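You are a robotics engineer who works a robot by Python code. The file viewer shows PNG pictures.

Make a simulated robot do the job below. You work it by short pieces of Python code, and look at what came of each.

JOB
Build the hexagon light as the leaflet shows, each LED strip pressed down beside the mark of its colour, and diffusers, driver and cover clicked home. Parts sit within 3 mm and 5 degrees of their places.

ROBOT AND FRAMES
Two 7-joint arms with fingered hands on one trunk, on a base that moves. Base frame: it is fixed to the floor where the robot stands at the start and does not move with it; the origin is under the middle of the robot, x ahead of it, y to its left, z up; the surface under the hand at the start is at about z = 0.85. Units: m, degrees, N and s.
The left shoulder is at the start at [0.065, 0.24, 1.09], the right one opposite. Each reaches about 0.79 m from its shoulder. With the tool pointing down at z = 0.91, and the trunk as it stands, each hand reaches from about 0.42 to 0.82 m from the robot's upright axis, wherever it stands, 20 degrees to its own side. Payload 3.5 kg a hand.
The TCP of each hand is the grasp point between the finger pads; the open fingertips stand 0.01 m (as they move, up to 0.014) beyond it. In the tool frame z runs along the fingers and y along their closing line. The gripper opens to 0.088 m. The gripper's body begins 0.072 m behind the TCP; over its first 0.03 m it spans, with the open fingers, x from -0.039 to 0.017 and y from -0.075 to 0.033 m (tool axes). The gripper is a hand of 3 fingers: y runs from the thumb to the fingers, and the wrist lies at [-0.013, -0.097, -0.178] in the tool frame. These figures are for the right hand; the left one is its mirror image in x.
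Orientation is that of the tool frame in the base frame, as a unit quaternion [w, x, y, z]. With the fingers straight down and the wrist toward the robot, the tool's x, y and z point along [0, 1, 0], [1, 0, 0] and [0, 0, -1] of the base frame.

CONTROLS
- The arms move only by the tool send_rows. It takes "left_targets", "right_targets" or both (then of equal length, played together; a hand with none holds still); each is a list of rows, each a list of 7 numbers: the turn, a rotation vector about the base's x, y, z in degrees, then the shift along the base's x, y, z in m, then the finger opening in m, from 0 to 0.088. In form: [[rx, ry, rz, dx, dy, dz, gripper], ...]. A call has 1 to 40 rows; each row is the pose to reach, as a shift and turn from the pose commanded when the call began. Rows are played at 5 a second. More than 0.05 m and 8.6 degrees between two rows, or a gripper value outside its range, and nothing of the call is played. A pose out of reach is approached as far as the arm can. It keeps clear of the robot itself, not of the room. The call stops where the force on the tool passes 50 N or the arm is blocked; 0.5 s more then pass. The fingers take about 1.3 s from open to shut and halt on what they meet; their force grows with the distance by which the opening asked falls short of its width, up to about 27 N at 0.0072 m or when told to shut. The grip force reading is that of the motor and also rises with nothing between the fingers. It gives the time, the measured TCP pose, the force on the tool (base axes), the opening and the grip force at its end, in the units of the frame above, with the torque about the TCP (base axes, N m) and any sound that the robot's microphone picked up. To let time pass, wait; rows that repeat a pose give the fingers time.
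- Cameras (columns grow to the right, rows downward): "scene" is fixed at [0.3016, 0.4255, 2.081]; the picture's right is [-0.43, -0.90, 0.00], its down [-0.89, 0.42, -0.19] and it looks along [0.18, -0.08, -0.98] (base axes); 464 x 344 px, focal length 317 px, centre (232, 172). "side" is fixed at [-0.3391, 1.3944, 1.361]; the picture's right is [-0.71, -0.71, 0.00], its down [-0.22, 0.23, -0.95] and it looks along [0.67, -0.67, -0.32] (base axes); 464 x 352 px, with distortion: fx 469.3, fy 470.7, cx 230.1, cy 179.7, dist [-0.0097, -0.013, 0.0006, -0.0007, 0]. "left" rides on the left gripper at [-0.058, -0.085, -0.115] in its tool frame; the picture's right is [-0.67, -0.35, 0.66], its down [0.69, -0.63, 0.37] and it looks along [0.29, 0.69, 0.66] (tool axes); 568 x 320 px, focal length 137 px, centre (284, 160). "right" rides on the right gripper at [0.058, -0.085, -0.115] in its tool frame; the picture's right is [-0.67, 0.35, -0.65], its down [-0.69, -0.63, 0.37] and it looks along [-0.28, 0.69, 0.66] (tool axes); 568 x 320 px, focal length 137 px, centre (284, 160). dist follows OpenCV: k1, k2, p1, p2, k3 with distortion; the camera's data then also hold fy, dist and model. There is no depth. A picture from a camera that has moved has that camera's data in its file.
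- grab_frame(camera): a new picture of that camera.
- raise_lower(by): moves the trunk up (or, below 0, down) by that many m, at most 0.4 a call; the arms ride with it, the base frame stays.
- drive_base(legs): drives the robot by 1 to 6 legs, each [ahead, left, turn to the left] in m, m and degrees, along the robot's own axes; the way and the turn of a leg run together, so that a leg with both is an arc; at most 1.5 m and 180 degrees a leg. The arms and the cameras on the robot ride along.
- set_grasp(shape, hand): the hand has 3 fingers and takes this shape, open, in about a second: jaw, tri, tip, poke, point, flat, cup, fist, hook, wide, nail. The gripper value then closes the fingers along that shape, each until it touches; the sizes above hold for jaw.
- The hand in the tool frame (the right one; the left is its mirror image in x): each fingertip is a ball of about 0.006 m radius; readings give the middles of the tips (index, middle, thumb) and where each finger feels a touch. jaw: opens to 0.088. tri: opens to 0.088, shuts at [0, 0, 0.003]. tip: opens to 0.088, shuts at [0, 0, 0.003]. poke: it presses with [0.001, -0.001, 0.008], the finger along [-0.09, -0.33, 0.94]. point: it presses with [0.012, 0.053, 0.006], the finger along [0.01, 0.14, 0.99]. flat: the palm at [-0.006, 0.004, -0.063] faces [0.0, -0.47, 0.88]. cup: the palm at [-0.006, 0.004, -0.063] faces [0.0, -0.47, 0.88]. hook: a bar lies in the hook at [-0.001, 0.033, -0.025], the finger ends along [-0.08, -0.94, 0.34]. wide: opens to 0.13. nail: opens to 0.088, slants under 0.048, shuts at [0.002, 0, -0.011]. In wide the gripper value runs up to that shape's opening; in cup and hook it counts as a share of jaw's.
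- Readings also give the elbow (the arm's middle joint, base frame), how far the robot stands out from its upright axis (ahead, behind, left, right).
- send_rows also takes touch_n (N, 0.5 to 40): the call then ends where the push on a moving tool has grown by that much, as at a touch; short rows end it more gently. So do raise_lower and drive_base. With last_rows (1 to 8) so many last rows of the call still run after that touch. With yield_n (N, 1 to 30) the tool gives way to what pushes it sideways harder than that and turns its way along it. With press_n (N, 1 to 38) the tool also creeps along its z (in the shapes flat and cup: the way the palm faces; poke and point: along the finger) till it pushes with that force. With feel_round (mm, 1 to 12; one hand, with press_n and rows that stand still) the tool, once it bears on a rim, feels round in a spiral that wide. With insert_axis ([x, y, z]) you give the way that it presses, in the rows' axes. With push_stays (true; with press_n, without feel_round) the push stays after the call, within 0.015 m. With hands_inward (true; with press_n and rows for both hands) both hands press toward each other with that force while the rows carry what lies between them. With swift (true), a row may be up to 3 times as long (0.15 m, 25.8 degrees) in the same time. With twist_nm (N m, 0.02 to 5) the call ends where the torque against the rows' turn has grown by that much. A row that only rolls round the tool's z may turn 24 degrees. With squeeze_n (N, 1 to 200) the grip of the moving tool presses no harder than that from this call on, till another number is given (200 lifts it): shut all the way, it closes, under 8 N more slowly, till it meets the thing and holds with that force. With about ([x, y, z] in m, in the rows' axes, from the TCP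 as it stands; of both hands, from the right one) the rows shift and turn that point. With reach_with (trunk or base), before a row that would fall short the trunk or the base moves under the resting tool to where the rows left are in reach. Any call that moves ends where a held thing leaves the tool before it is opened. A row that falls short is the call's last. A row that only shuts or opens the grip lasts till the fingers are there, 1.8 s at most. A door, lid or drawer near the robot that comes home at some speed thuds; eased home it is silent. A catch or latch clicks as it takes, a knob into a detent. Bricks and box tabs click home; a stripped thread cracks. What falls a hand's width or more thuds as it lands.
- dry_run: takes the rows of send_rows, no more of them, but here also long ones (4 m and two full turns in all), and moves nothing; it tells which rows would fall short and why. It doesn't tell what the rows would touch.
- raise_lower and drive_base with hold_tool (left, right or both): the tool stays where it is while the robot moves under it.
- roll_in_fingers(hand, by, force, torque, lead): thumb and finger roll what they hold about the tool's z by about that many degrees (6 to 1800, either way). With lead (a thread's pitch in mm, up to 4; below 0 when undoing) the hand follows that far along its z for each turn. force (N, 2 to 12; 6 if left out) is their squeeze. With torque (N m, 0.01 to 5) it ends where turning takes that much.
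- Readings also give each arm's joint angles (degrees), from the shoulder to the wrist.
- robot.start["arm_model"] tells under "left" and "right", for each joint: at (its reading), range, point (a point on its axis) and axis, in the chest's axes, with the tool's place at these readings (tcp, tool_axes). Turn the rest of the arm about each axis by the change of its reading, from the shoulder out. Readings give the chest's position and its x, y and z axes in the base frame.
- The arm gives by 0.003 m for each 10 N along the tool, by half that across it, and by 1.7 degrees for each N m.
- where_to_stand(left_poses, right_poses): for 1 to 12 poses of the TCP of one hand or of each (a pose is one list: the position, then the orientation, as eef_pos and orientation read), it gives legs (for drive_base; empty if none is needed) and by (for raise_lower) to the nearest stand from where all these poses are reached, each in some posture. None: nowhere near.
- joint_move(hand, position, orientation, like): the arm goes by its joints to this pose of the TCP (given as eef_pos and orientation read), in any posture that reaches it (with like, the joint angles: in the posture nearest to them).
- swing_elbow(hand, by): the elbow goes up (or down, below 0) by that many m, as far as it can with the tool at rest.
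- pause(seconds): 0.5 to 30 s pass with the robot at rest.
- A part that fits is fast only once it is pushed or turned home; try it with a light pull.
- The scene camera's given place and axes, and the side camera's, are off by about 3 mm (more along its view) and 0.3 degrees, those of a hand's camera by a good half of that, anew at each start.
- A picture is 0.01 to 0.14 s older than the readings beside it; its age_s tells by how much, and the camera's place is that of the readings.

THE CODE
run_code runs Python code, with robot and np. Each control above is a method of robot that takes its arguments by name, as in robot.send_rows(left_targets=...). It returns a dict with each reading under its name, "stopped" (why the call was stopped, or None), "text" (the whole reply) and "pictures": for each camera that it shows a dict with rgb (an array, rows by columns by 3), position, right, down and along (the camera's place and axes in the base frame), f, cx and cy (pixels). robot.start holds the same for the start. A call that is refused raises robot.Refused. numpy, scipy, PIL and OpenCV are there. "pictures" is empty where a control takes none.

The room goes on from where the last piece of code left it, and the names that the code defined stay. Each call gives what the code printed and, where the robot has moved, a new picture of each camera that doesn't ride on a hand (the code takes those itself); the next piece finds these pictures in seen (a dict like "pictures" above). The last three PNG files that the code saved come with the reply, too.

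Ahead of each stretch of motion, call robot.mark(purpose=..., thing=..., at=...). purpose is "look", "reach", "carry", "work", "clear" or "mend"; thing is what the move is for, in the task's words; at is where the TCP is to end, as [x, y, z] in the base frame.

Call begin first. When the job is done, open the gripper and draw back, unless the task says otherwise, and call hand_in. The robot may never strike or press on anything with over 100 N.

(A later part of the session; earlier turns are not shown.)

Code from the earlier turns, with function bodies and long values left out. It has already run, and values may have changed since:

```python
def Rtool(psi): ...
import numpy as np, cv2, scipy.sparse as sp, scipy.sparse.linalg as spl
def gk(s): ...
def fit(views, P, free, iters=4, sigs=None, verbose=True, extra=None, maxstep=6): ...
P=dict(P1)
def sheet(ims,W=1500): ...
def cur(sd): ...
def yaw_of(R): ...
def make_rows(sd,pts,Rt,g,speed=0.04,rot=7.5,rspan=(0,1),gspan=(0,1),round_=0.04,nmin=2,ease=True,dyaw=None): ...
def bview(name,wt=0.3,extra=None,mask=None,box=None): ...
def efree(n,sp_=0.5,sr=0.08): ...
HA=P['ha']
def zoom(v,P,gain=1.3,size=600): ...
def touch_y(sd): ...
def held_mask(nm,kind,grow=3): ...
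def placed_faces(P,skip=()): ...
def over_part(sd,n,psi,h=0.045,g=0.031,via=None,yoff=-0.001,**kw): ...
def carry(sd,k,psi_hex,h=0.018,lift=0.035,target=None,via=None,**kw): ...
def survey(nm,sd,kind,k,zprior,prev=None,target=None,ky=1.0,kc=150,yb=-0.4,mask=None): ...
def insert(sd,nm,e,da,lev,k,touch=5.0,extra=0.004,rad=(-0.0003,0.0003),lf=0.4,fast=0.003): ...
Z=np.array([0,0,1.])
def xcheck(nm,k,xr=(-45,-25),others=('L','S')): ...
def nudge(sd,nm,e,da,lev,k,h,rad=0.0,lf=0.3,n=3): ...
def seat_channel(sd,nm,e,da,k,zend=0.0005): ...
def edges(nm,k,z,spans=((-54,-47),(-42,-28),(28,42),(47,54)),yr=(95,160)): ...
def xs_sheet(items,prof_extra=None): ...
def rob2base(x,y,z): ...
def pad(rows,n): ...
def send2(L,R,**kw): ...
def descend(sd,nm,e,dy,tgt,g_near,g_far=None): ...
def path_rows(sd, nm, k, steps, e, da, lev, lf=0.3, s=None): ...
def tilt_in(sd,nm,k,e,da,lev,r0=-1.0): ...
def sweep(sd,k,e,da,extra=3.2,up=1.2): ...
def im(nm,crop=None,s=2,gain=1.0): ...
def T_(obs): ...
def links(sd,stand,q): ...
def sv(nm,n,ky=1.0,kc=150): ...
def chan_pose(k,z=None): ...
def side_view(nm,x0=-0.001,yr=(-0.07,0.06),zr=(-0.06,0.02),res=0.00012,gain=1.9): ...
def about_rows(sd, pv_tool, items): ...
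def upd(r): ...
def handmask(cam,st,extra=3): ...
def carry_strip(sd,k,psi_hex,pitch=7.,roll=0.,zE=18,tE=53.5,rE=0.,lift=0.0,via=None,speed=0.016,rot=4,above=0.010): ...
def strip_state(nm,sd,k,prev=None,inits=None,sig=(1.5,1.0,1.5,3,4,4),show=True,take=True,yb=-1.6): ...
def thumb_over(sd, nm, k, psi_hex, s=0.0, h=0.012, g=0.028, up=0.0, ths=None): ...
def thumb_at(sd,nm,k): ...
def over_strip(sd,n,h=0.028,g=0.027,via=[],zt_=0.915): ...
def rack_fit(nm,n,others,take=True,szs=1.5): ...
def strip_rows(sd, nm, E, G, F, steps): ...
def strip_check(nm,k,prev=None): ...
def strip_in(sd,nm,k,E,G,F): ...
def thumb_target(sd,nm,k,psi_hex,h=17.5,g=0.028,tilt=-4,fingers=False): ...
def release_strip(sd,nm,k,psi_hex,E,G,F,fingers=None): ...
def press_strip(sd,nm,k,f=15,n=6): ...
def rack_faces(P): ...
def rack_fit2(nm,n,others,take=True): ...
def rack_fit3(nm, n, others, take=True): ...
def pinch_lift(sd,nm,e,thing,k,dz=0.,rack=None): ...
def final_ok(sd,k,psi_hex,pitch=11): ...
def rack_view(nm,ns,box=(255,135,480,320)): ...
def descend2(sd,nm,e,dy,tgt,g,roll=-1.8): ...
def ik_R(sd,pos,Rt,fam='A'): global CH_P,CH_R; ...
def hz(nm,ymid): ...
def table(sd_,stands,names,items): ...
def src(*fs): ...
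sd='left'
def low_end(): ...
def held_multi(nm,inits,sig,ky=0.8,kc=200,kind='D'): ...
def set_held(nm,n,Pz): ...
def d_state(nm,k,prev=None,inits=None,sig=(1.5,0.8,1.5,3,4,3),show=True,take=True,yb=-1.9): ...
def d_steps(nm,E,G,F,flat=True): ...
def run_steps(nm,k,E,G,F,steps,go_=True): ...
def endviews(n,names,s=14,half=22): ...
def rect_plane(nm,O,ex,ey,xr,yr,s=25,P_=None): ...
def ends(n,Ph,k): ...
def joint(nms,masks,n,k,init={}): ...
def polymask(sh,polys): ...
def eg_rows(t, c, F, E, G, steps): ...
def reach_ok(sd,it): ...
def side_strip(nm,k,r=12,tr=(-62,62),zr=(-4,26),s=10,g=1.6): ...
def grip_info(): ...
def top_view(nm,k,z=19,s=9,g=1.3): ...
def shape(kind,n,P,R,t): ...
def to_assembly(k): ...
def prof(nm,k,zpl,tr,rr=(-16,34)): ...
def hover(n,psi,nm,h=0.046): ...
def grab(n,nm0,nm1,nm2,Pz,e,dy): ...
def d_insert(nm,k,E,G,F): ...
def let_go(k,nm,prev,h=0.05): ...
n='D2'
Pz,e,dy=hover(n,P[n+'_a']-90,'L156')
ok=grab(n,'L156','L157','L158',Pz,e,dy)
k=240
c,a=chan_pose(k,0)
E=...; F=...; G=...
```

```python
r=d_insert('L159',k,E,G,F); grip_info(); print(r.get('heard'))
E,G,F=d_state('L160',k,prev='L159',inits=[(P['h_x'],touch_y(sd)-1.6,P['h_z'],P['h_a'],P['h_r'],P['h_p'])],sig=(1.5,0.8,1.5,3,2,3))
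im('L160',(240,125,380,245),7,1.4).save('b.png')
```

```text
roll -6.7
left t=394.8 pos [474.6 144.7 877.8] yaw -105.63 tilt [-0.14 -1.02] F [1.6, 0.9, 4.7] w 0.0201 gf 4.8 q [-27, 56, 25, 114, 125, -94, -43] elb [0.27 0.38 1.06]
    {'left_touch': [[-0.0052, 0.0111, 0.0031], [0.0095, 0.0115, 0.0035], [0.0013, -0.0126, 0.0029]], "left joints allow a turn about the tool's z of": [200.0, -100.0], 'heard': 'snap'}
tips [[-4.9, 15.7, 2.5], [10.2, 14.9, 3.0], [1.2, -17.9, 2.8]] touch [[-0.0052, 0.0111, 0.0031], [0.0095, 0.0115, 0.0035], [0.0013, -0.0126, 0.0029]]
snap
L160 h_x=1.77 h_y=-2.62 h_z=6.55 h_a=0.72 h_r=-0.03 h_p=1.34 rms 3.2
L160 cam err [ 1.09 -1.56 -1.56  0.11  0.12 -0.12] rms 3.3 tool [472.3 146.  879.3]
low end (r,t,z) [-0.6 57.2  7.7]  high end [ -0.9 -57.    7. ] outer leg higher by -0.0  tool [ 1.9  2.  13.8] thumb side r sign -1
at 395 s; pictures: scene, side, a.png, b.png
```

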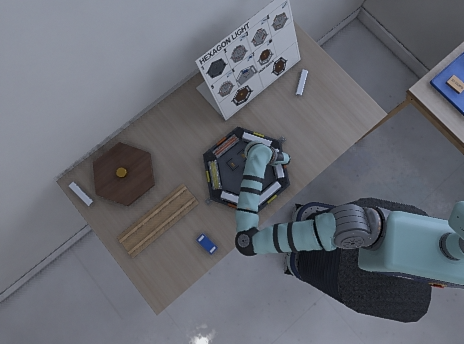

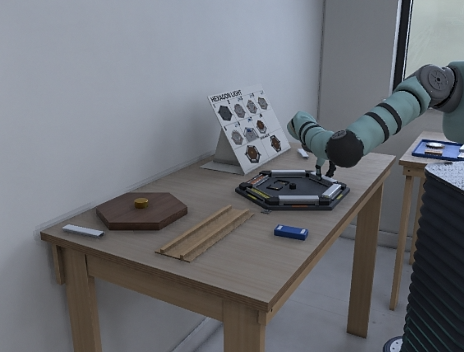

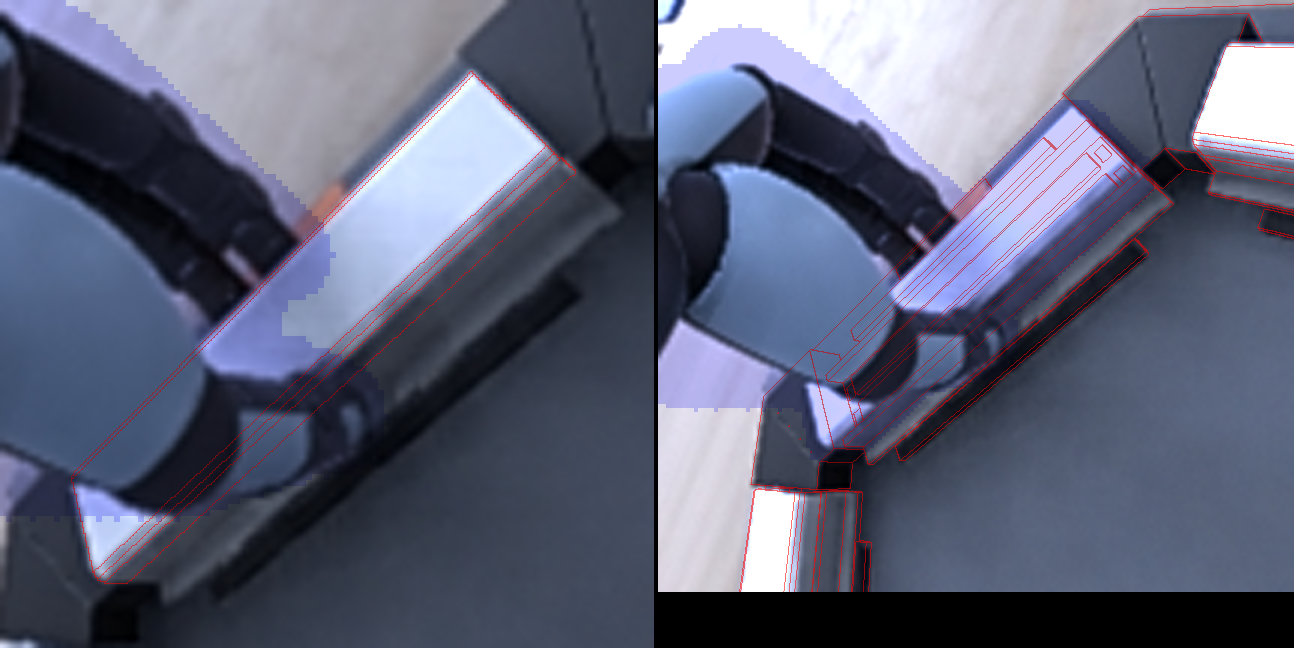

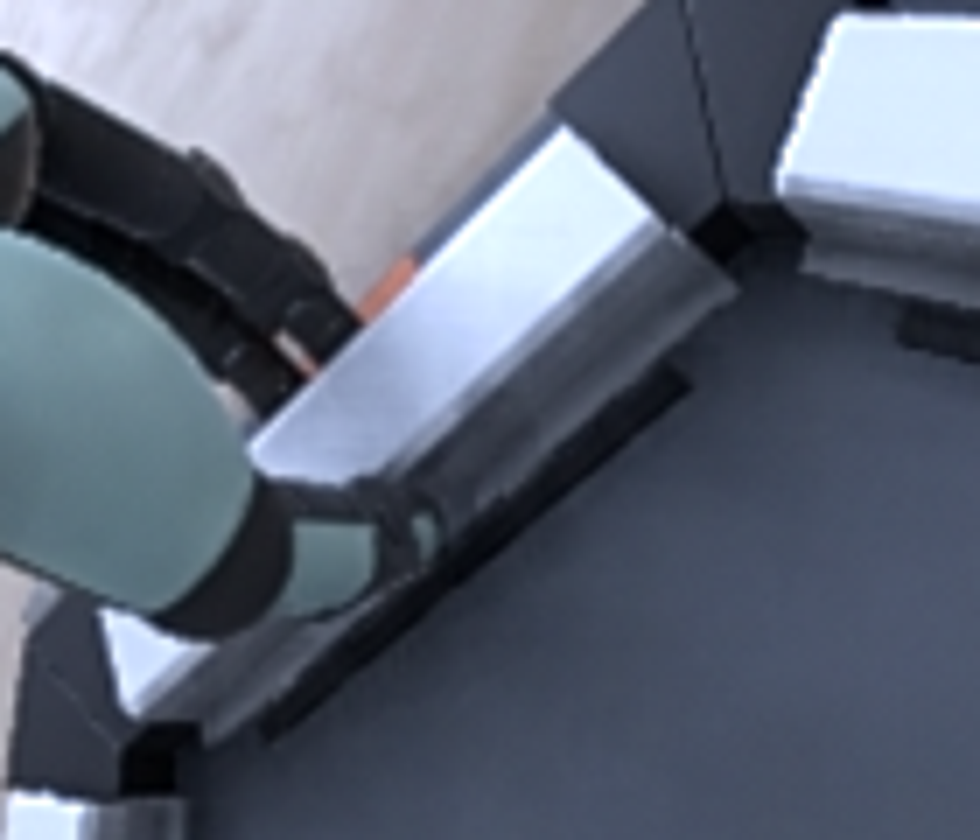

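```python
Ph=let_go(240,'L161','L160')
n='D3'; psi=P[n+'_a']+90; print(psi-HA)
p,_=cur(sd); t=np.array([P[n+'_x'],P[n+'_y'],P['zt']+46])*1e-3
rows=make_rows(sd,[[p[0],p[1],0.945],[*(p+(t-p)*0.88)[:2],0.945],t,t-Z*0.04],Rtool(psi),0.034,rspan=(0.05,0.8),dyaw=psi-yaw_of(cur(sd)[1]))
print(len(rows),robot.dry_run(left_targets=rows)['text'])
```

```text
left t=396.9 pos [474.3 144.9 877.8] yaw -105.63 tilt [-0.03 -1.04] F [0.2, 0.6, 0.7] w 0.0319 gf 0.0 q [-27, 56, 25, 114, 125, -94, -43] elb [0.26 0.38 1.06]
    {'left_mean force': [0.55, 0.09, 1.08], 'right_mean force': [0.18, -0.02, 0.02], "left joints allow a turn about the tool's z of": [200.0, -100.0]}
tips [[-5.0, 21.8, 3.2], [9.2, 21.7, 2.4], [-0.4, -23.6, 3.5]] touch None
left t=398.1 pos [473.4 144.3 927. ] yaw -105.63 tilt [-0.03 -1.04] F [0.0, -0.2, -0.2] w 0.0332 gf 0.0 q [-31, 62, 32, 118, 132, -94, -39] elb [0.27 0.4  1.09]
    {"left joints allow a turn about the tool's z of": [190.0, -80.0]}
L161 cam err [ 1.76 -0.66 -1.27  0.06 -0.08 -0.22] rms 2.6 tool [471.3 145.9 927.9]
a240_x=-0.43(0.55)  a240_y=-0.61(0.30)  a240_z=0.65(0.73)  a240_a=-0.17(0.41)  a240_r=-0.73(1.66)  a240_p=0.56(0.70)
  end (r,t,z) [-0.8 56.5  0.1]
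  end (r,t,z) [ -1.2 -57.7   1.2]
  outer leg higher by 0.2
[2.0]
33.39424797453136
30 every row is in reach
left fingertips at the last pose, as now bent (base frame): [[0.761, -0.092, 0.857], [0.751, -0.082, 0.857], [0.727, -0.124, 0.857]]
at 398 s; pictures: scene, side, a.png, b.png
```

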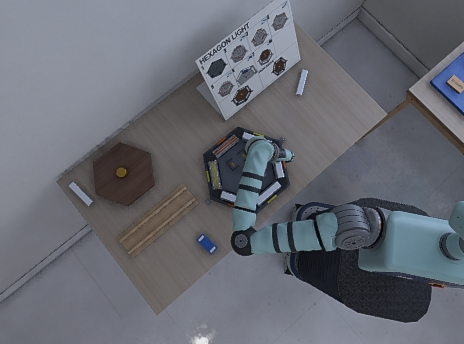

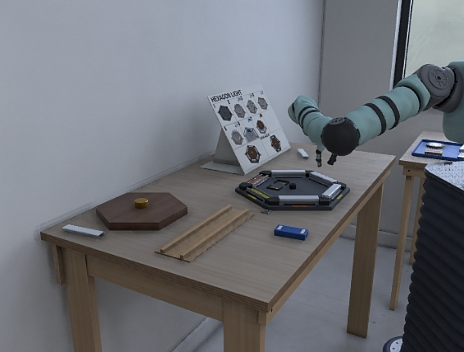

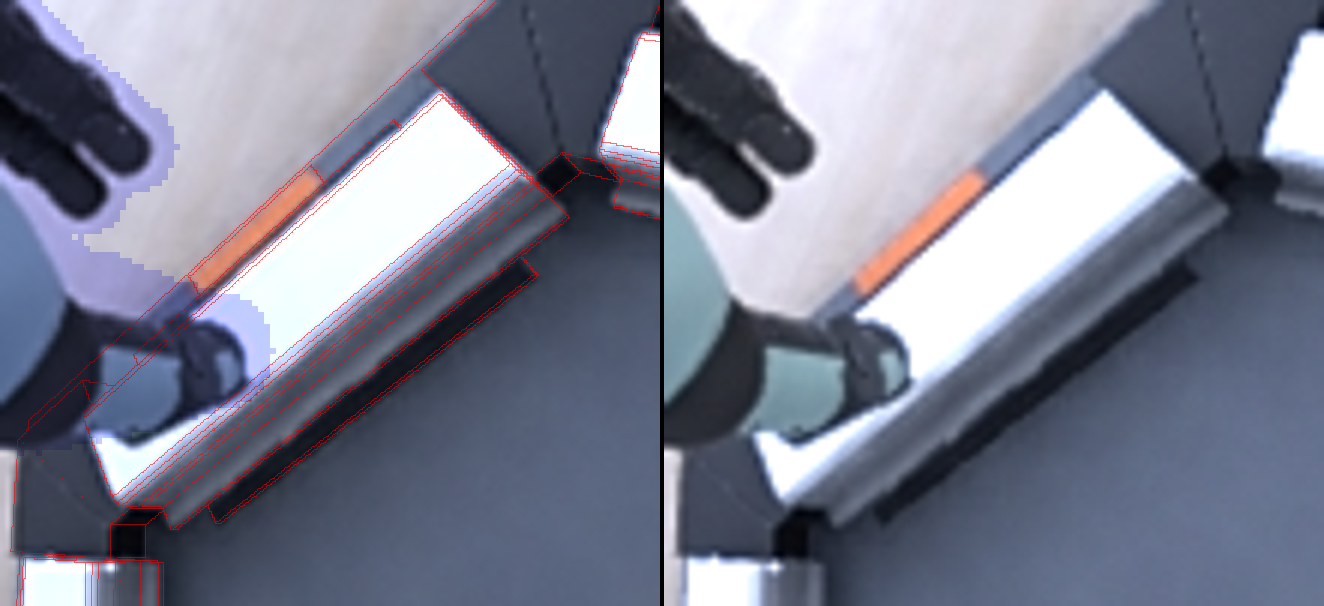

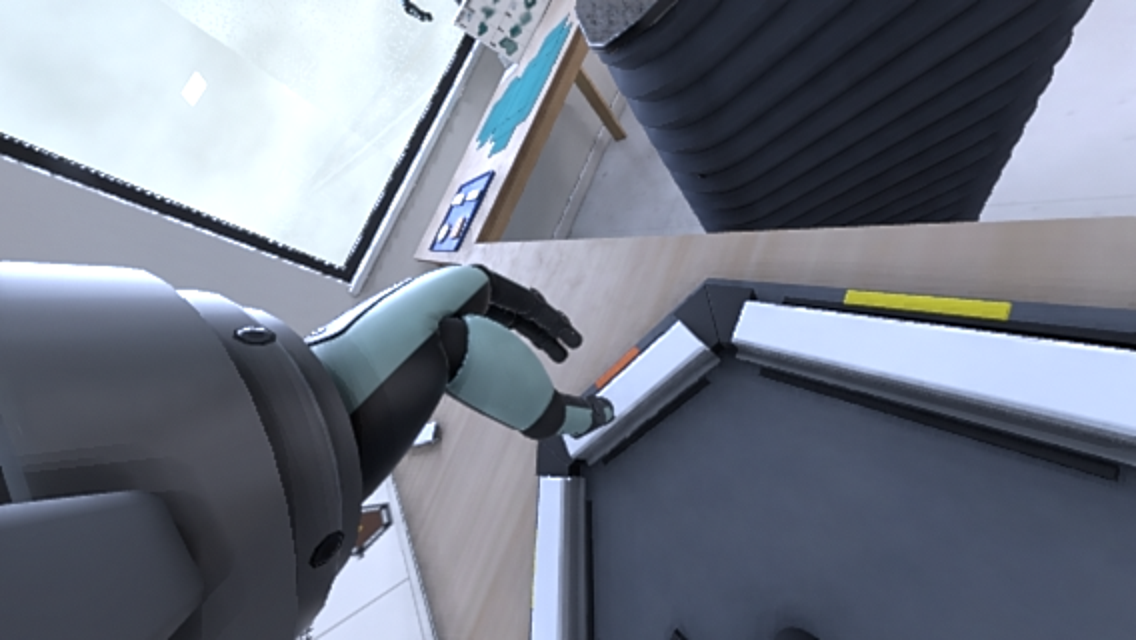

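```python
Pz,e,dy=hover(n,psi,'L162')
```

```text
left t=404.3 pos [ 743.8 -105.1  900.3] yaw 48.42 tilt [ 0.07 -0.15] F [0.3, -0.2, 0.4] w 0.0332 gf 0.1 q [58, 34, -28, 54, 56, -125, 139] elb [0.47 0.05 1.07]
    {"left joints allow a turn about the tool's z of": [140.0, -20.0]}
D3_x=743.85(0.31)  D3_y=-108.16(0.39)  D3_a=-41.42(0.36)  D3_z=0.30(0.66)
L162 tool [ 742.1 -103.8  902.2] part in tool [-4.3 -2.2 47.4] dyaw 0.25 rms 3.6
at 404 s; pictures: scene, side, b.png, a.png
```

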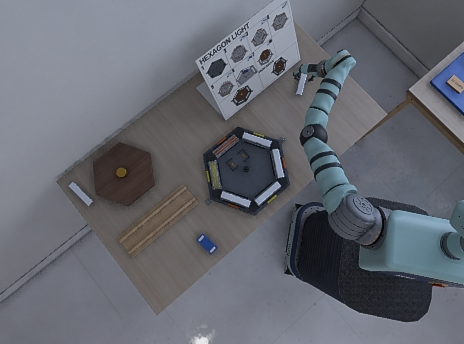

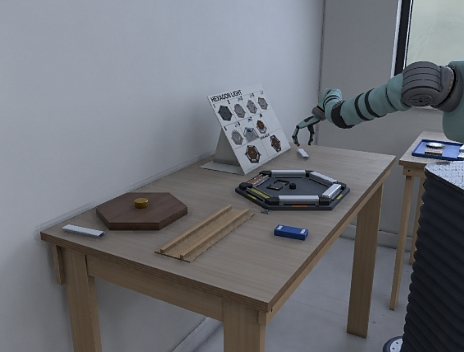

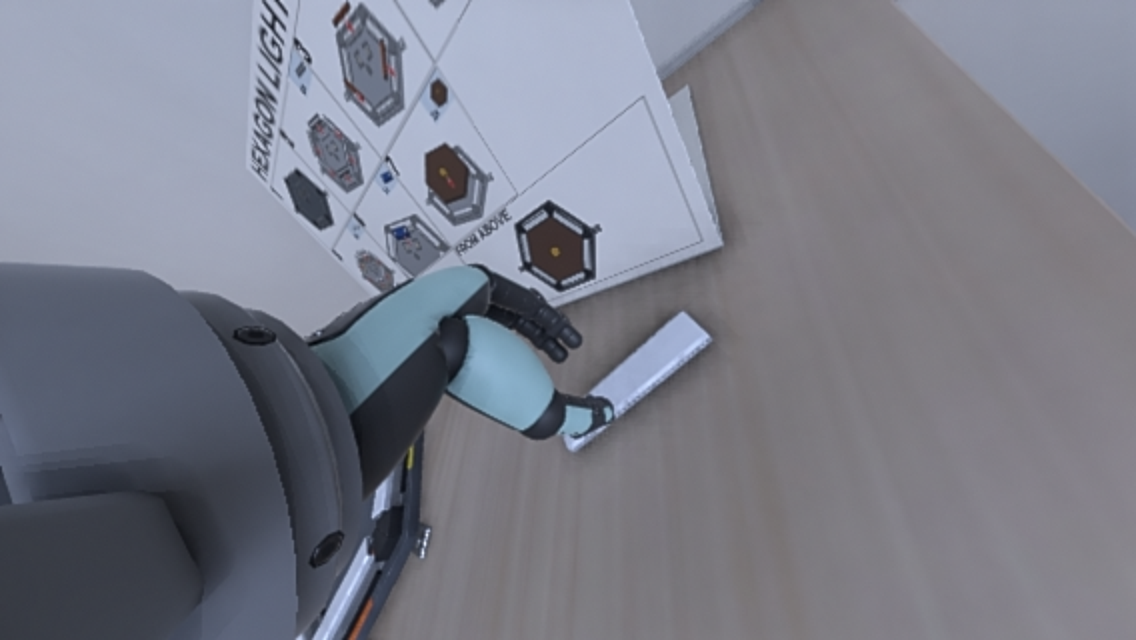

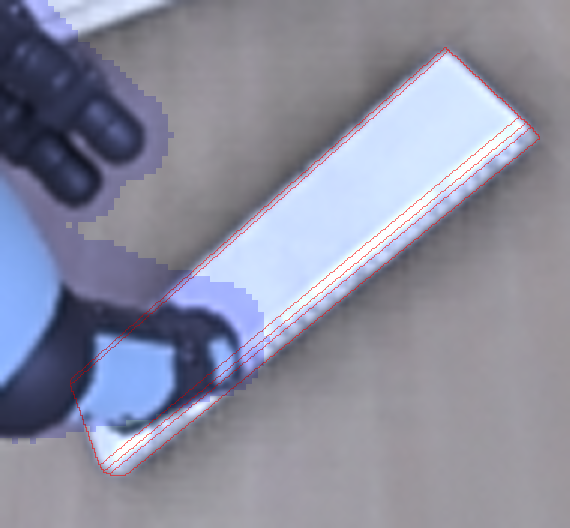

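```python
ok=grab(n,'L162','L163','L164',Pz,e,dy); print(ok)
```

```text
left t=405.5 pos [ 747.7 -107.2  862.2] yaw 49.04 tilt [ 0.7  -0.75] F [0.6, 0.4, 2.0] w 0.0298 gf 0.1 q [59, 31, -33, 45, 50, -113, 136] elb [0.47 0.03 1.07]
    {'left_mean force': [-0.27, 0.09, 2.3], 'left_touch': [None, None, [-0.003, -0.0246, 0.0102]], 'right_mean force': [-0.23, -0.01, -0.17], "left joints allow a turn about the tool's z of": [140.0, -10.0]}
D3_x=745.27(0.24)  D3_y=-107.73(0.35)  D3_a=-41.48(0.30)  D3_z=-1.12(0.53)
L163 tool [ 747.1 -106.7  861. ] part in tool [ 0.7 -2.1  7.6] dyaw -0.39 rms 3.0
left t=406.8 pos [ 747.5 -107.4  862.2] yaw 48.78 tilt [ 0.8  -0.79] F [0.0, -0.3, 2.5] w 0.0192 gf 5.1 q [59, 31, -33, 45, 50, -114, 136] elb [0.47 0.03 1.07]
    {'left_mean force': [-0.57, -0.58, 2.32], 'left_touch': [[-0.0045, 0.0114, 0.003], [0.009, 0.0107, 0.0029], [-0.0015, -0.0155, 0.0044]], 'right_mean force': [-0.24, -0.08, -0.15], "left joints allow a turn about the tool's z of": [140.0, -10.0]}
tips [[-4.6, 16.4, 2.5], [9.4, 15.0, 3.3], [1.1, -17.8, 3.4]] touch [[-0.0045, 0.0114, 0.003], [0.009, 0.0107, 0.0029], [-0.0015, -0.0155, 0.0044]]
D3_x=744.72(0.21)  D3_y=-108.32(0.30)  D3_a=-39.00(0.27)  D3_z=-1.37(0.41)
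L164 tool [ 746.9 -106.9  861. ] part in tool [ 0.7 -2.6  7.8] dyaw 2.10 rms 3.0
{'x': np.float64(0.74), 'y': np.float64(-2.64), 'z': np.float64(7.8), 'a': np.float64(2.1), 'r': np.float64(1.14), 'p': np.float64(-0.07)}
touch mid -1.0500000000000005
span 33.5
True
at 407 s; pictures: scene, side, a.png
```

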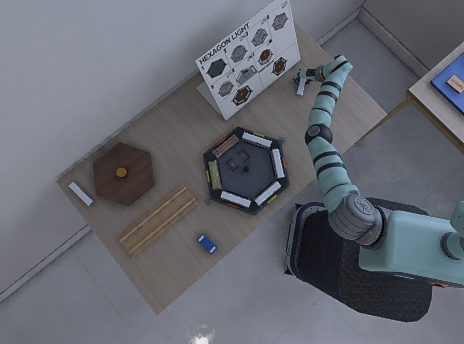

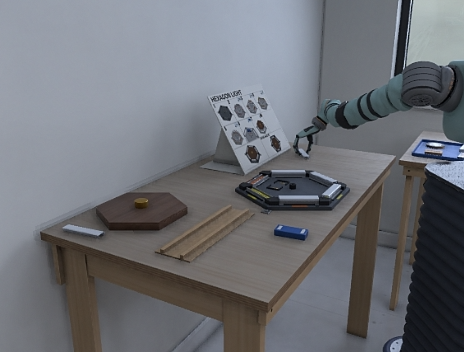

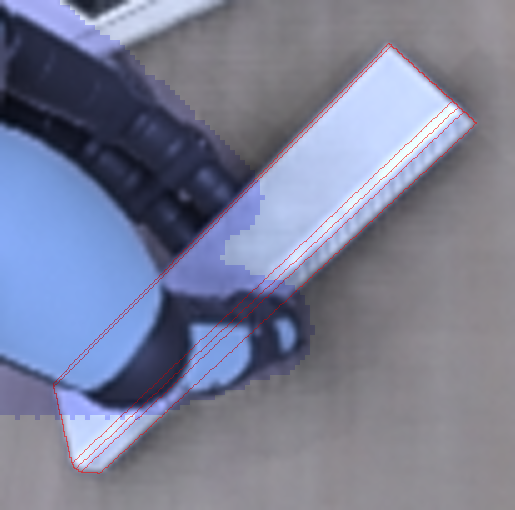

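```python
k=0; c,a=chan_pose(k,0)
robot.mark(purpose='carry',thing='diffuser',at=[float(x) for x in c+Z*0.014])
r=carry_strip(sd,k,0,pitch=4,roll=6,zE=19,tE=55,rE=-0.8,lift=0.056,speed=0.03,rot=4,above=0.018)
grip_info()
E,G,F=d_state('L165',k,prev=None,inits=[(P['h_x'],touch_y(sd)-1.6,P['h_z'],P['h_a'],P['h_r'],P['h_p'])],sig=(1,0.7,1,2,1,2))
im('L165',None,2,1.3).save('b.png')
```

```text
high end above low end by 8.0 mm
left t=411.4 pos [628.8 299.9 893.1] yaw 13.41 tilt [2.52 7.07] F [-0.1, -0.5, 0.6] w 0.0186 gf 5.1 q [-29, 65, 29, 102, 70, -80, 68] elb [0.29 0.4  1.1 ]
    {'left_touch': [[-0.0049, 0.0117, 0.0032], [0.009, 0.0113, 0.004], [-0.0005, -0.0133, 0.003]], "left joints allow a turn about the tool's z of": [150.0, -70.0]}
tips [[-4.6, 16.4, 2.5], [9.5, 15.1, 3.7], [1.1, -17.8, 3.4]] touch [[-0.0049, 0.0117, 0.0032], [0.009, 0.0113, 0.004], [-0.0005, -0.0133, 0.003]]
L165 h_x=0.44 h_y=-2.38 h_z=8.05 h_a=2.85 h_r=1.24 h_p=2.26 rms 4.6
L165 cam err [-2.3   0.03 -1.59 -0.4   0.27 -0.34] rms 5.9 tool [626.  301.6 896.3]
low end (r,t,z) [-1.8 54.3 21.4]  high end [ -4.6 -59.8  25. ] outer leg higher by -2.5  tool [ 0.  -1.7 30.9] thumb side r sign -1
at 411 s; pictures: scene, side, a.png, b.png
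```

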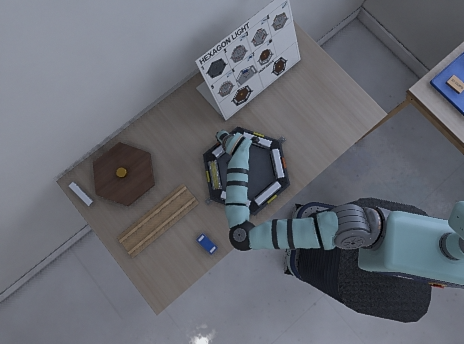

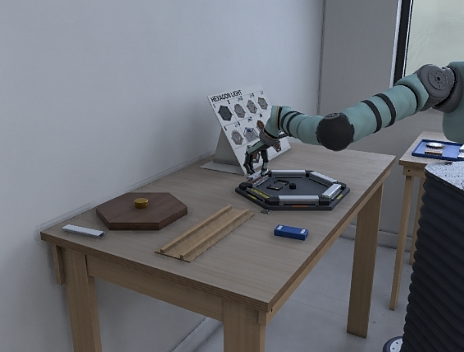

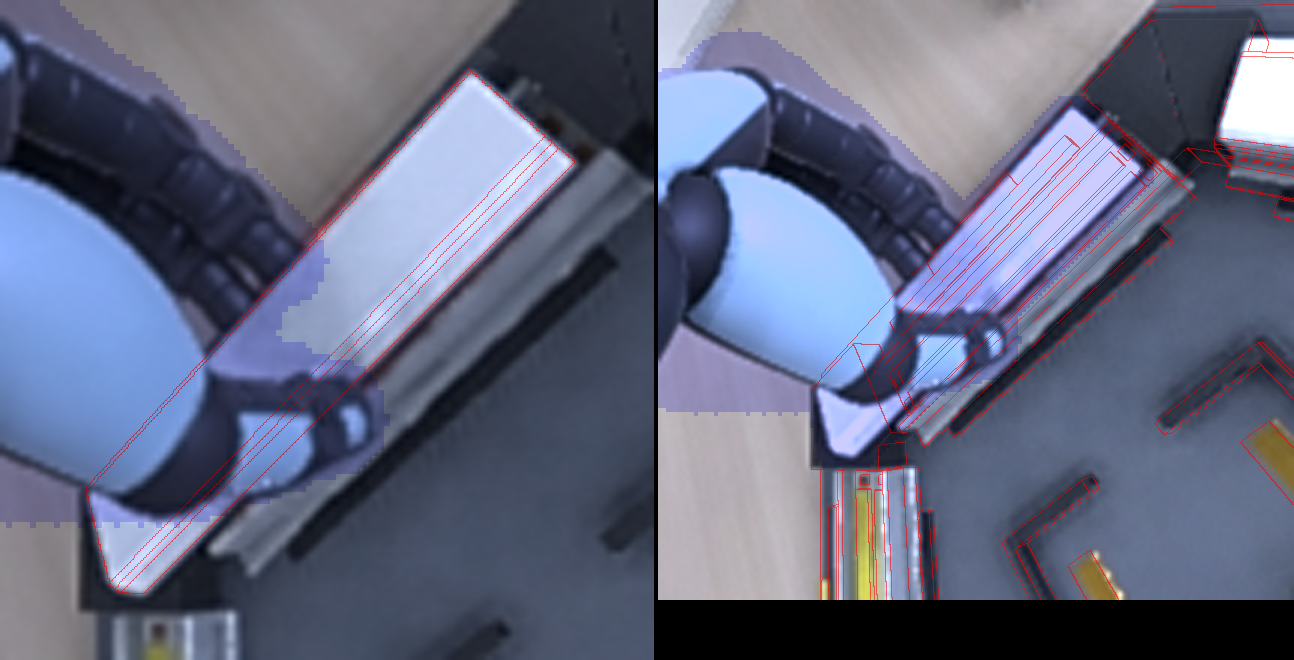

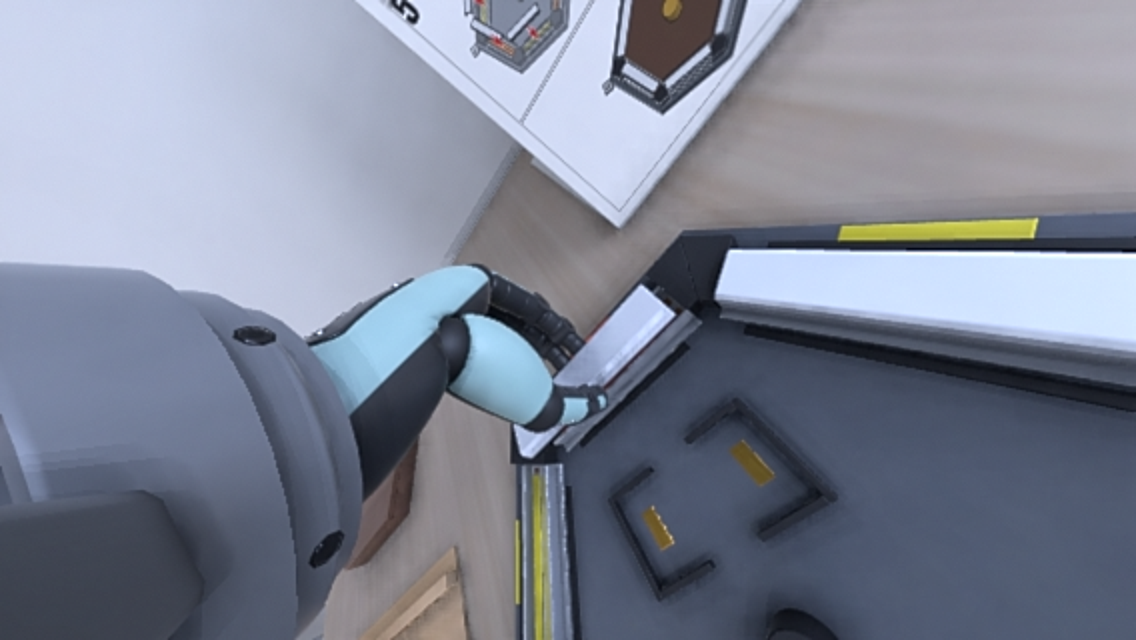

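```python
def relocate(nm,kind=None,n_=3):
    for i in range(n_):
        v=bview(nm,mask=held_mask(nm,kind) if kind else None,extra=placed_faces)
        fr=efree(nm,3.0,0.2); Pb,sds=fit([v],P,fr,6,sigs=[2.2,1.6,1.2,0.8],verbose=False); P.update({k_:Pb[k_] for k_ in fr})
        print(nm,np.round([P[nm+'e%d'%i] for i in range(6)],2),'rms %.1f'%v.rms)
    return v
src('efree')
v=relocate('L165','D')
E,G,F=d_state('L165',k,prev='L165',take=False,inits=[(0.5,touch_y(sd)-1.6,7.9,2.3,1.14,p_) for p_ in (0,2)],sig=(1,0.7,1,2,1,2))
zoom(v,P,1.5,1300).save('b.png')
```

```text
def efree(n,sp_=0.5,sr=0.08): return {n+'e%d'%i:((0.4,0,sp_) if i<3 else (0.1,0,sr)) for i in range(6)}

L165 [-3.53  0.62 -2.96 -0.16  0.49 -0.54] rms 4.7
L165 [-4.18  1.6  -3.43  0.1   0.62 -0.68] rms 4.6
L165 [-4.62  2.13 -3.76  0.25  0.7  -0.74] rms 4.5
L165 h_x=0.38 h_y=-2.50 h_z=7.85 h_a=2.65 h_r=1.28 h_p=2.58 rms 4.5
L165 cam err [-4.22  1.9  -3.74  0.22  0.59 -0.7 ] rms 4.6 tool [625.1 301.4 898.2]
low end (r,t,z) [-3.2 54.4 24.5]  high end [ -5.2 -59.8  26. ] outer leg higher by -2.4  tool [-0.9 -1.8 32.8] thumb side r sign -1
at 411 s; pictures: a.png, b.png
```

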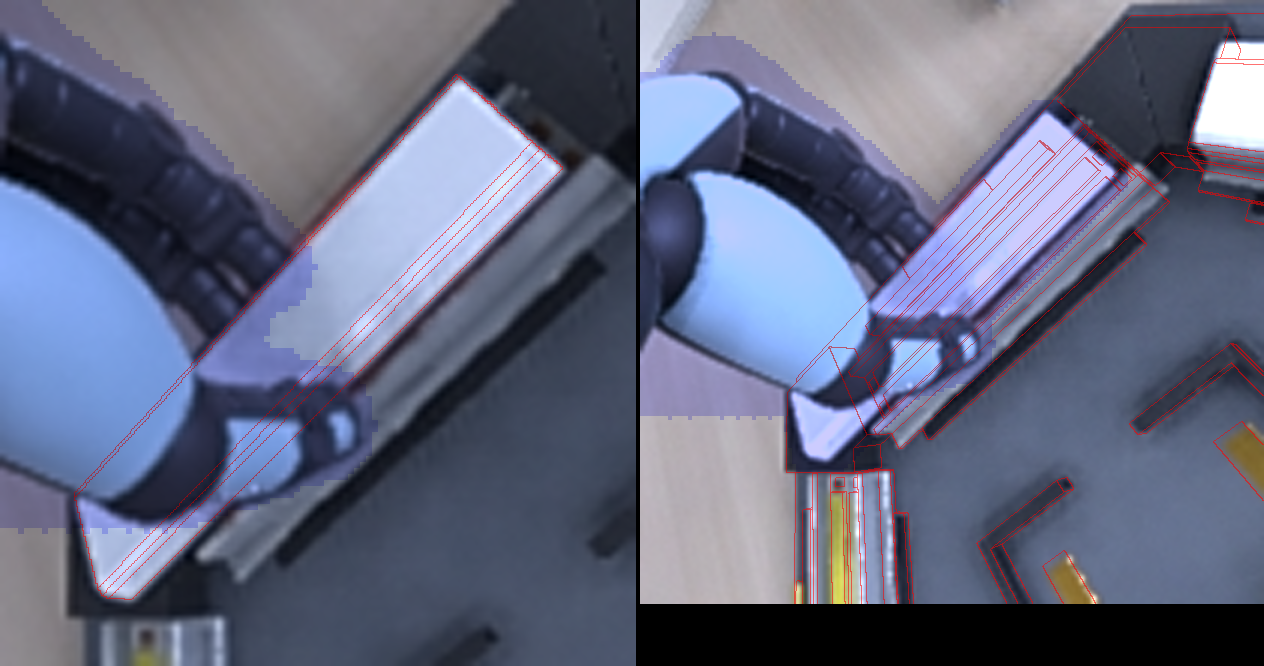

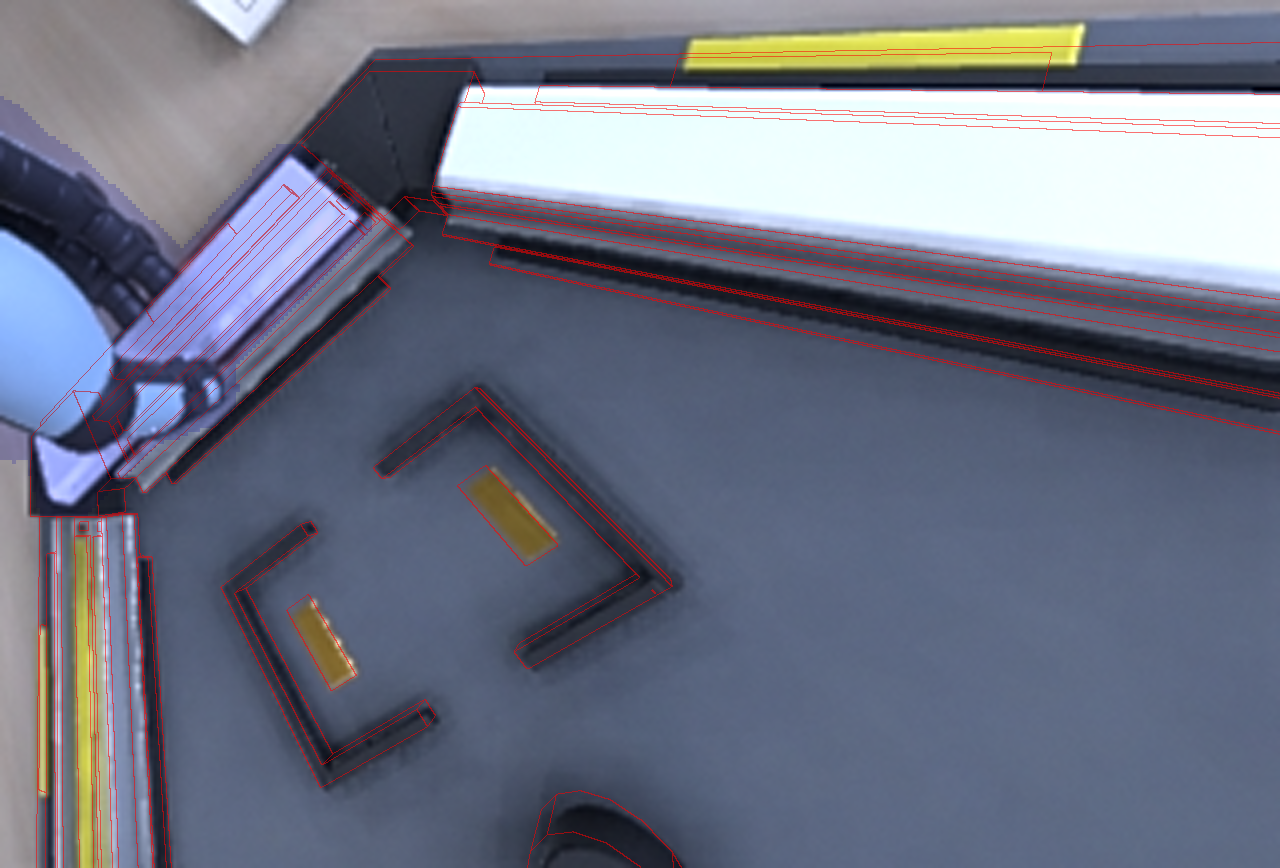

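```python
def relocate(nm,kind=None,starts=None,mask=None):
    best=None
    starts=starts or [(0,0,0),(2,0,0),(0,2,0),(0,-2,0),(2,-2,0),(0,0,2),(0,0,-2)]
    m=held_mask(nm,kind) if kind else None
    if mask is not None: m=mask if m is None else m|mask
    for s_ in starts:
        for i in range(6): P[nm+'e%d'%i]=float(s_[i]) if i<len(s_) else 0.
        v=bview(nm,mask=m,extra=placed_faces)
        fr=efree(nm,2.0,0.15); Pb,sds=fit([v],P,fr,4,sigs=[1.6,1.2,0.8],verbose=False)
        e_=[Pb[nm+'e%d'%i] for i in range(6)]; print(s_,np.round(e_,2),'rms %.2f'%v.rms)
        if best is None or v.rms<best[0]: best=(v.rms,e_,v)
    for i in range(6): P[nm+'e%d'%i]=best[1][i]
    return best[2]
v=relocate('L165','D')
zoom(v,P,1.5,1300).save('b.png')
```

```text
(0, 0, 0) [-2.34  0.05 -1.62 -0.4   0.28 -0.34] rms 5.86
(2, 0, 0) [-1.06 -0.79 -1.67 -0.4   0.2  -0.31] rms 5.77
(0, 2, 0) [-1.46  2.61 -0.2  -0.16  0.11 -0.11] rms 3.09
(0, -2, 0) [-0.99 -1.47 -0.51 -0.18  0.07 -0.07] rms 5.14
(2, -2, 0) [ 0.7  -1.41 -0.11 -0.21  0.05 -0.16] rms 5.48
(0, 0, 2) [-0.92  1.34  1.53 -0.37  0.09  0.03] rms 3.63
(0, 0, -2) [-2.16 -0.01 -3.08 -0.2   0.21 -0.37] rms 4.86
at 411 s; pictures: b.png
```

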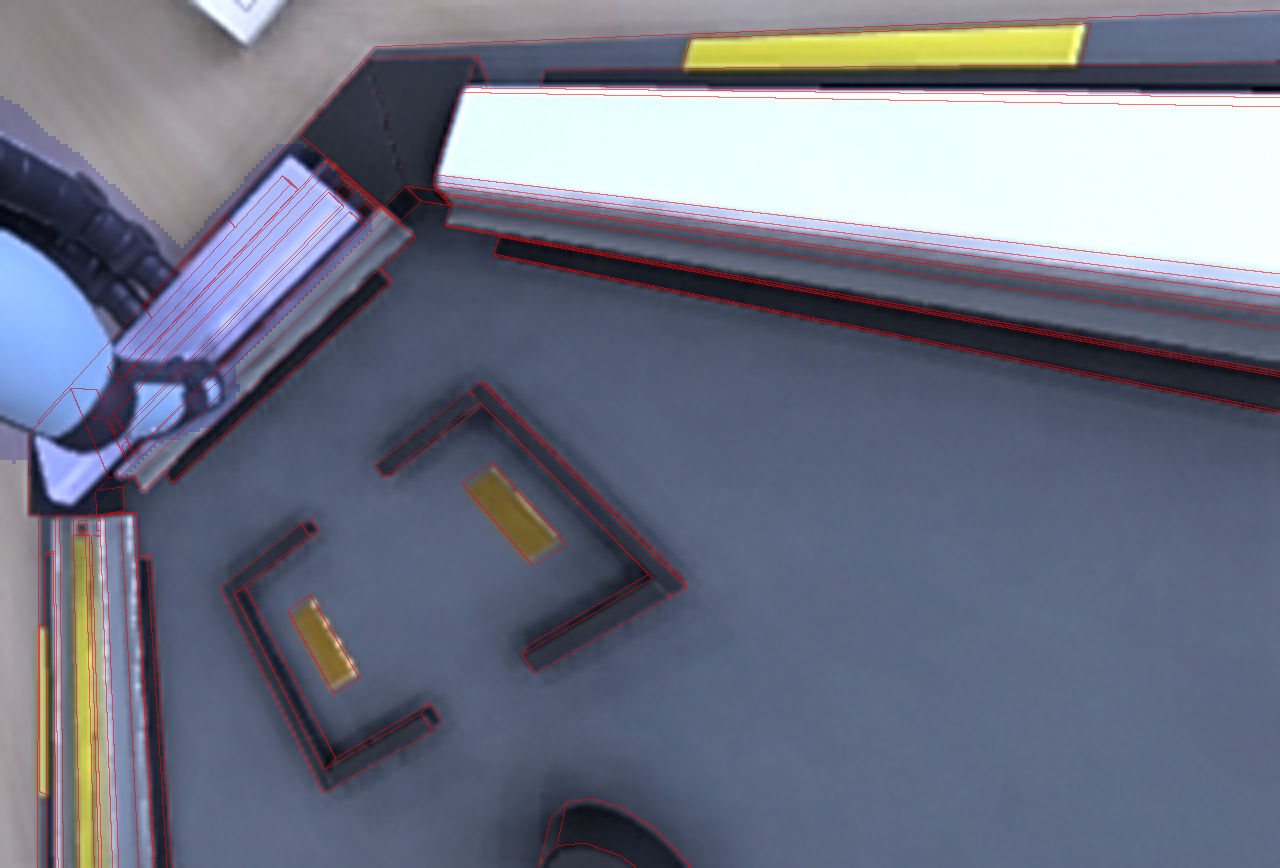

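```python
vh=held_multi('L164',[(0.5,touch_y(sd)-1.6,7.9,2.3,1.14,p_) for p_ in (0,2)],(1,0.7,1,2,1,2))
vh=held_multi('L163',[(0.5,-2.1,7.6,-0.4,1.14,p_) for p_ in (0,2)],(1,0.7,1,2,1,2))
E,G,F=d_state('L165',k,prev='L165',take=False,inits=[(0.5,touch_y(sd)-1.6,7.9,2.3,1.14,p_) for p_ in (0,2)],sig=(1,0.7,1,2,1,2))
sheet([im('L164',(245,130,370,240),6,1.2),im('L165',(245,130,370,240),6,1.2)]).save('b.png')
```

```text
L164 h_x=0.77 h_y=-2.57 h_z=7.55 h_a=1.61 h_r=0.92 h_p=0.75 rms 2.3
L163 h_x=0.67 h_y=-2.07 h_z=7.42 h_a=-0.81 h_r=0.91 h_p=0.86 rms 2.4
L165 h_x=0.38 h_y=-2.50 h_z=7.85 h_a=2.65 h_r=1.28 h_p=2.58 rms 4.5
L165 cam err [-1.83  2.75 -0.11 -0.15  0.19 -0.14] rms 3.1 tool [625.2 303.3 894.5]
low end (r,t,z) [-2.7 52.5 20.1]  high end [ -4.6 -61.7  23.1] outer leg higher by -2.4  tool [-0.4 -3.6 29.1] thumb side r sign -1
at 411 s; pictures: a.png, b.png
```

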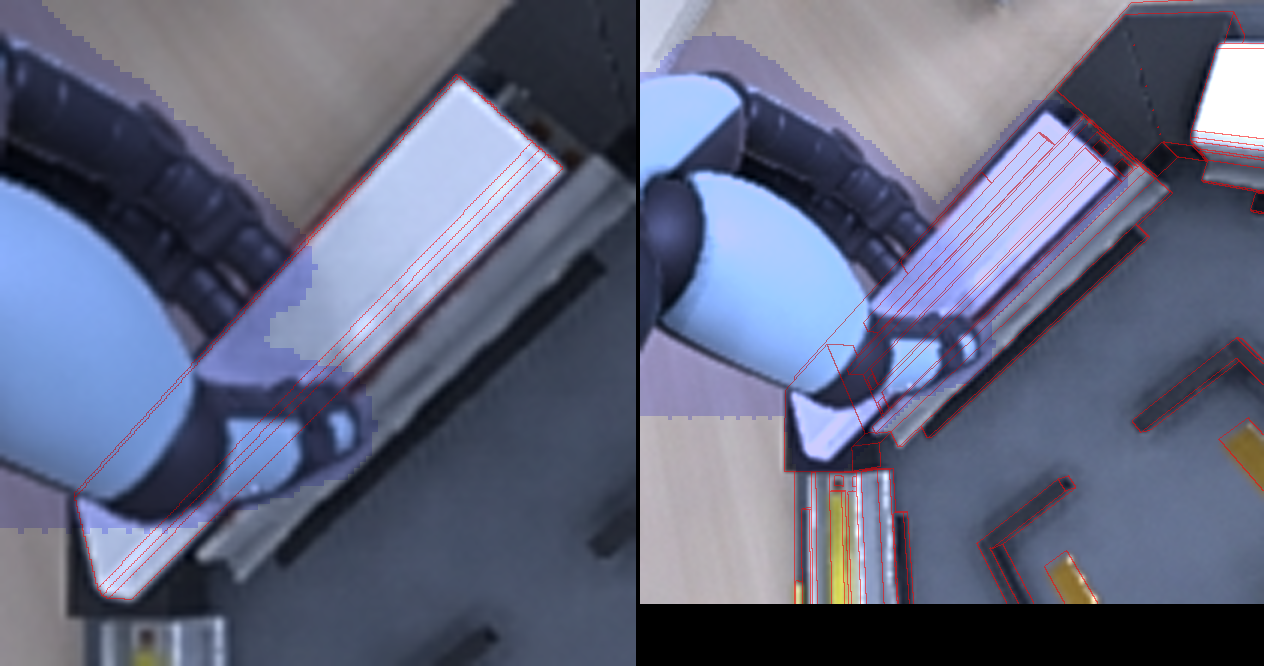

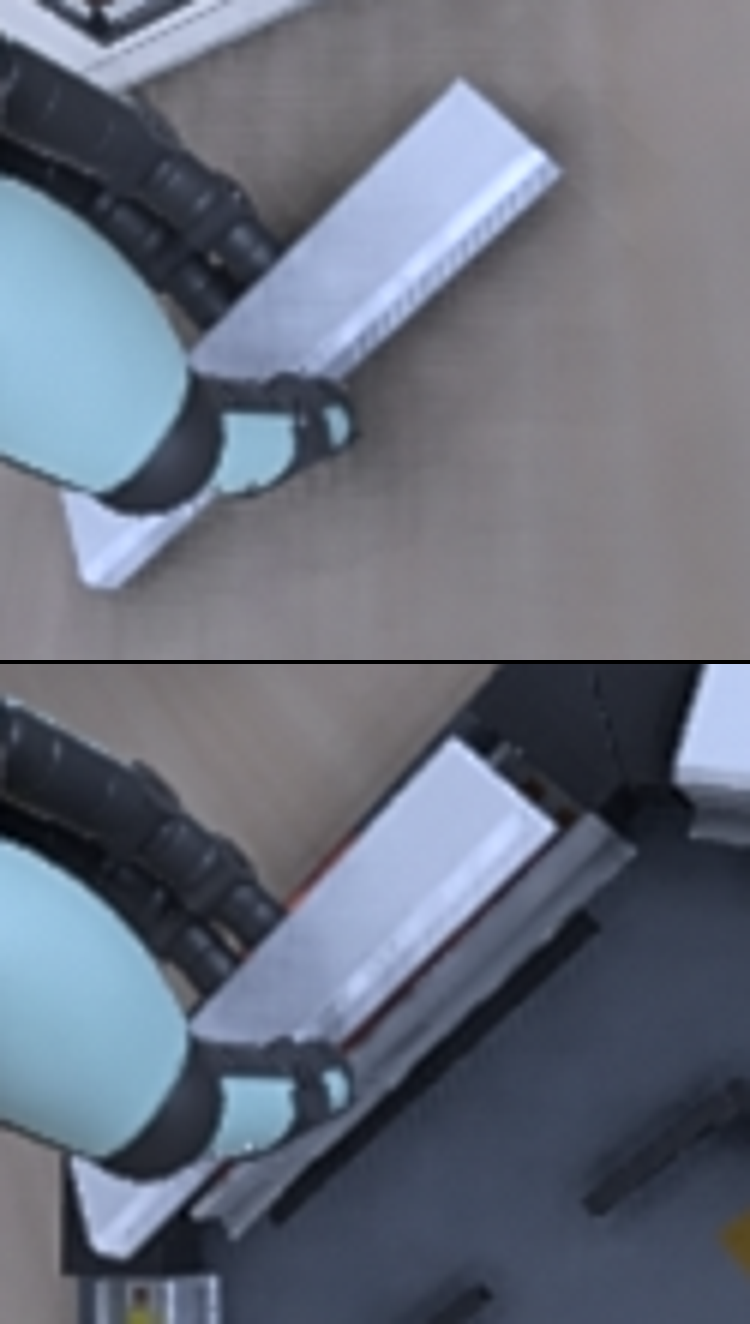

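```python
E,G,F=d_state('L165',k,prev='L165',take=False,inits=[(0.5,touch_y(sd)-1.6,7.9,3.4,1.14,0.6)],sig=(1,0.7,1,2,1,0.25),show=False)
r=d_insert('L165',k,E,G,F); grip_info(); print(r.get('heard'))
E,G,F=d_state('L166',k,prev='L165',inits=[(P['h_x'],touch_y(sd)-1.6,P['h_z'],P['h_a'],P['h_r'],P['h_p'])],sig=(1.5,0.8,1.5,3,2,3))
im('L166',(240,125,380,245),7,1.4).save('b.png')
```

```text
L165 h_x=0.62 h_y=-1.92 h_z=8.83 h_a=3.80 h_r=1.33 h_p=0.73 rms 4.9
L165 cam err [-2.17  2.85  0.03 -0.13  0.3  -0.17] rms 3.1 tool [625.2 303.5 894.5]
low end (r,t,z) [-1.3 52.  17.1]  high end [ -5.  -62.   23.9] outer leg higher by -2.4  tool [-0.3 -3.7 29. ] thumb side r sign -1
roll -7.4
left t=413.9 pos [631.8 297.8 879.7] yaw 11.03 tilt [ 1.01 -0.39] F [0.5, 1.4, 4.1] w 0.0188 gf 4.7 q [-29, 58, 29, 104, 59, -71, 63] elb [0.27 0.39 1.07]
    {'left_touch': [[-0.0051, 0.0108, 0.0034], [0.0083, 0.0104, 0.0044], [0.0001, -0.0125, 0.0034]], "left joints allow a turn about the tool's z of": [270.0, -80.0], 'heard': 'snap'}
tips [[-4.3, 14.4, 2.5], [9.6, 14.6, 4.6], [-0.1, -18.8, 2.3]] touch [[-0.0051, 0.0108, 0.0034], [0.0083, 0.0104, 0.0044], [0.0001, -0.0125, 0.0034]]
snap
L166 h_x=0.77 h_y=-3.41 h_z=7.13 h_a=3.50 h_r=1.07 h_p=1.34 rms 3.3
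L166 cam err [-1.88  2.42  0.23  0.05  0.22 -0.26] rms 3.9 tool [629.2 299.5 880. ]
low end (r,t,z) [-1.2 57.1  8.2]  high end [ -0.2 -57.1   6.6] outer leg higher by -0.1  tool [ 2.6  1.1 14.6] thumb side r sign -1
at 414 s; pictures: scene, side, a.png, b.png
```

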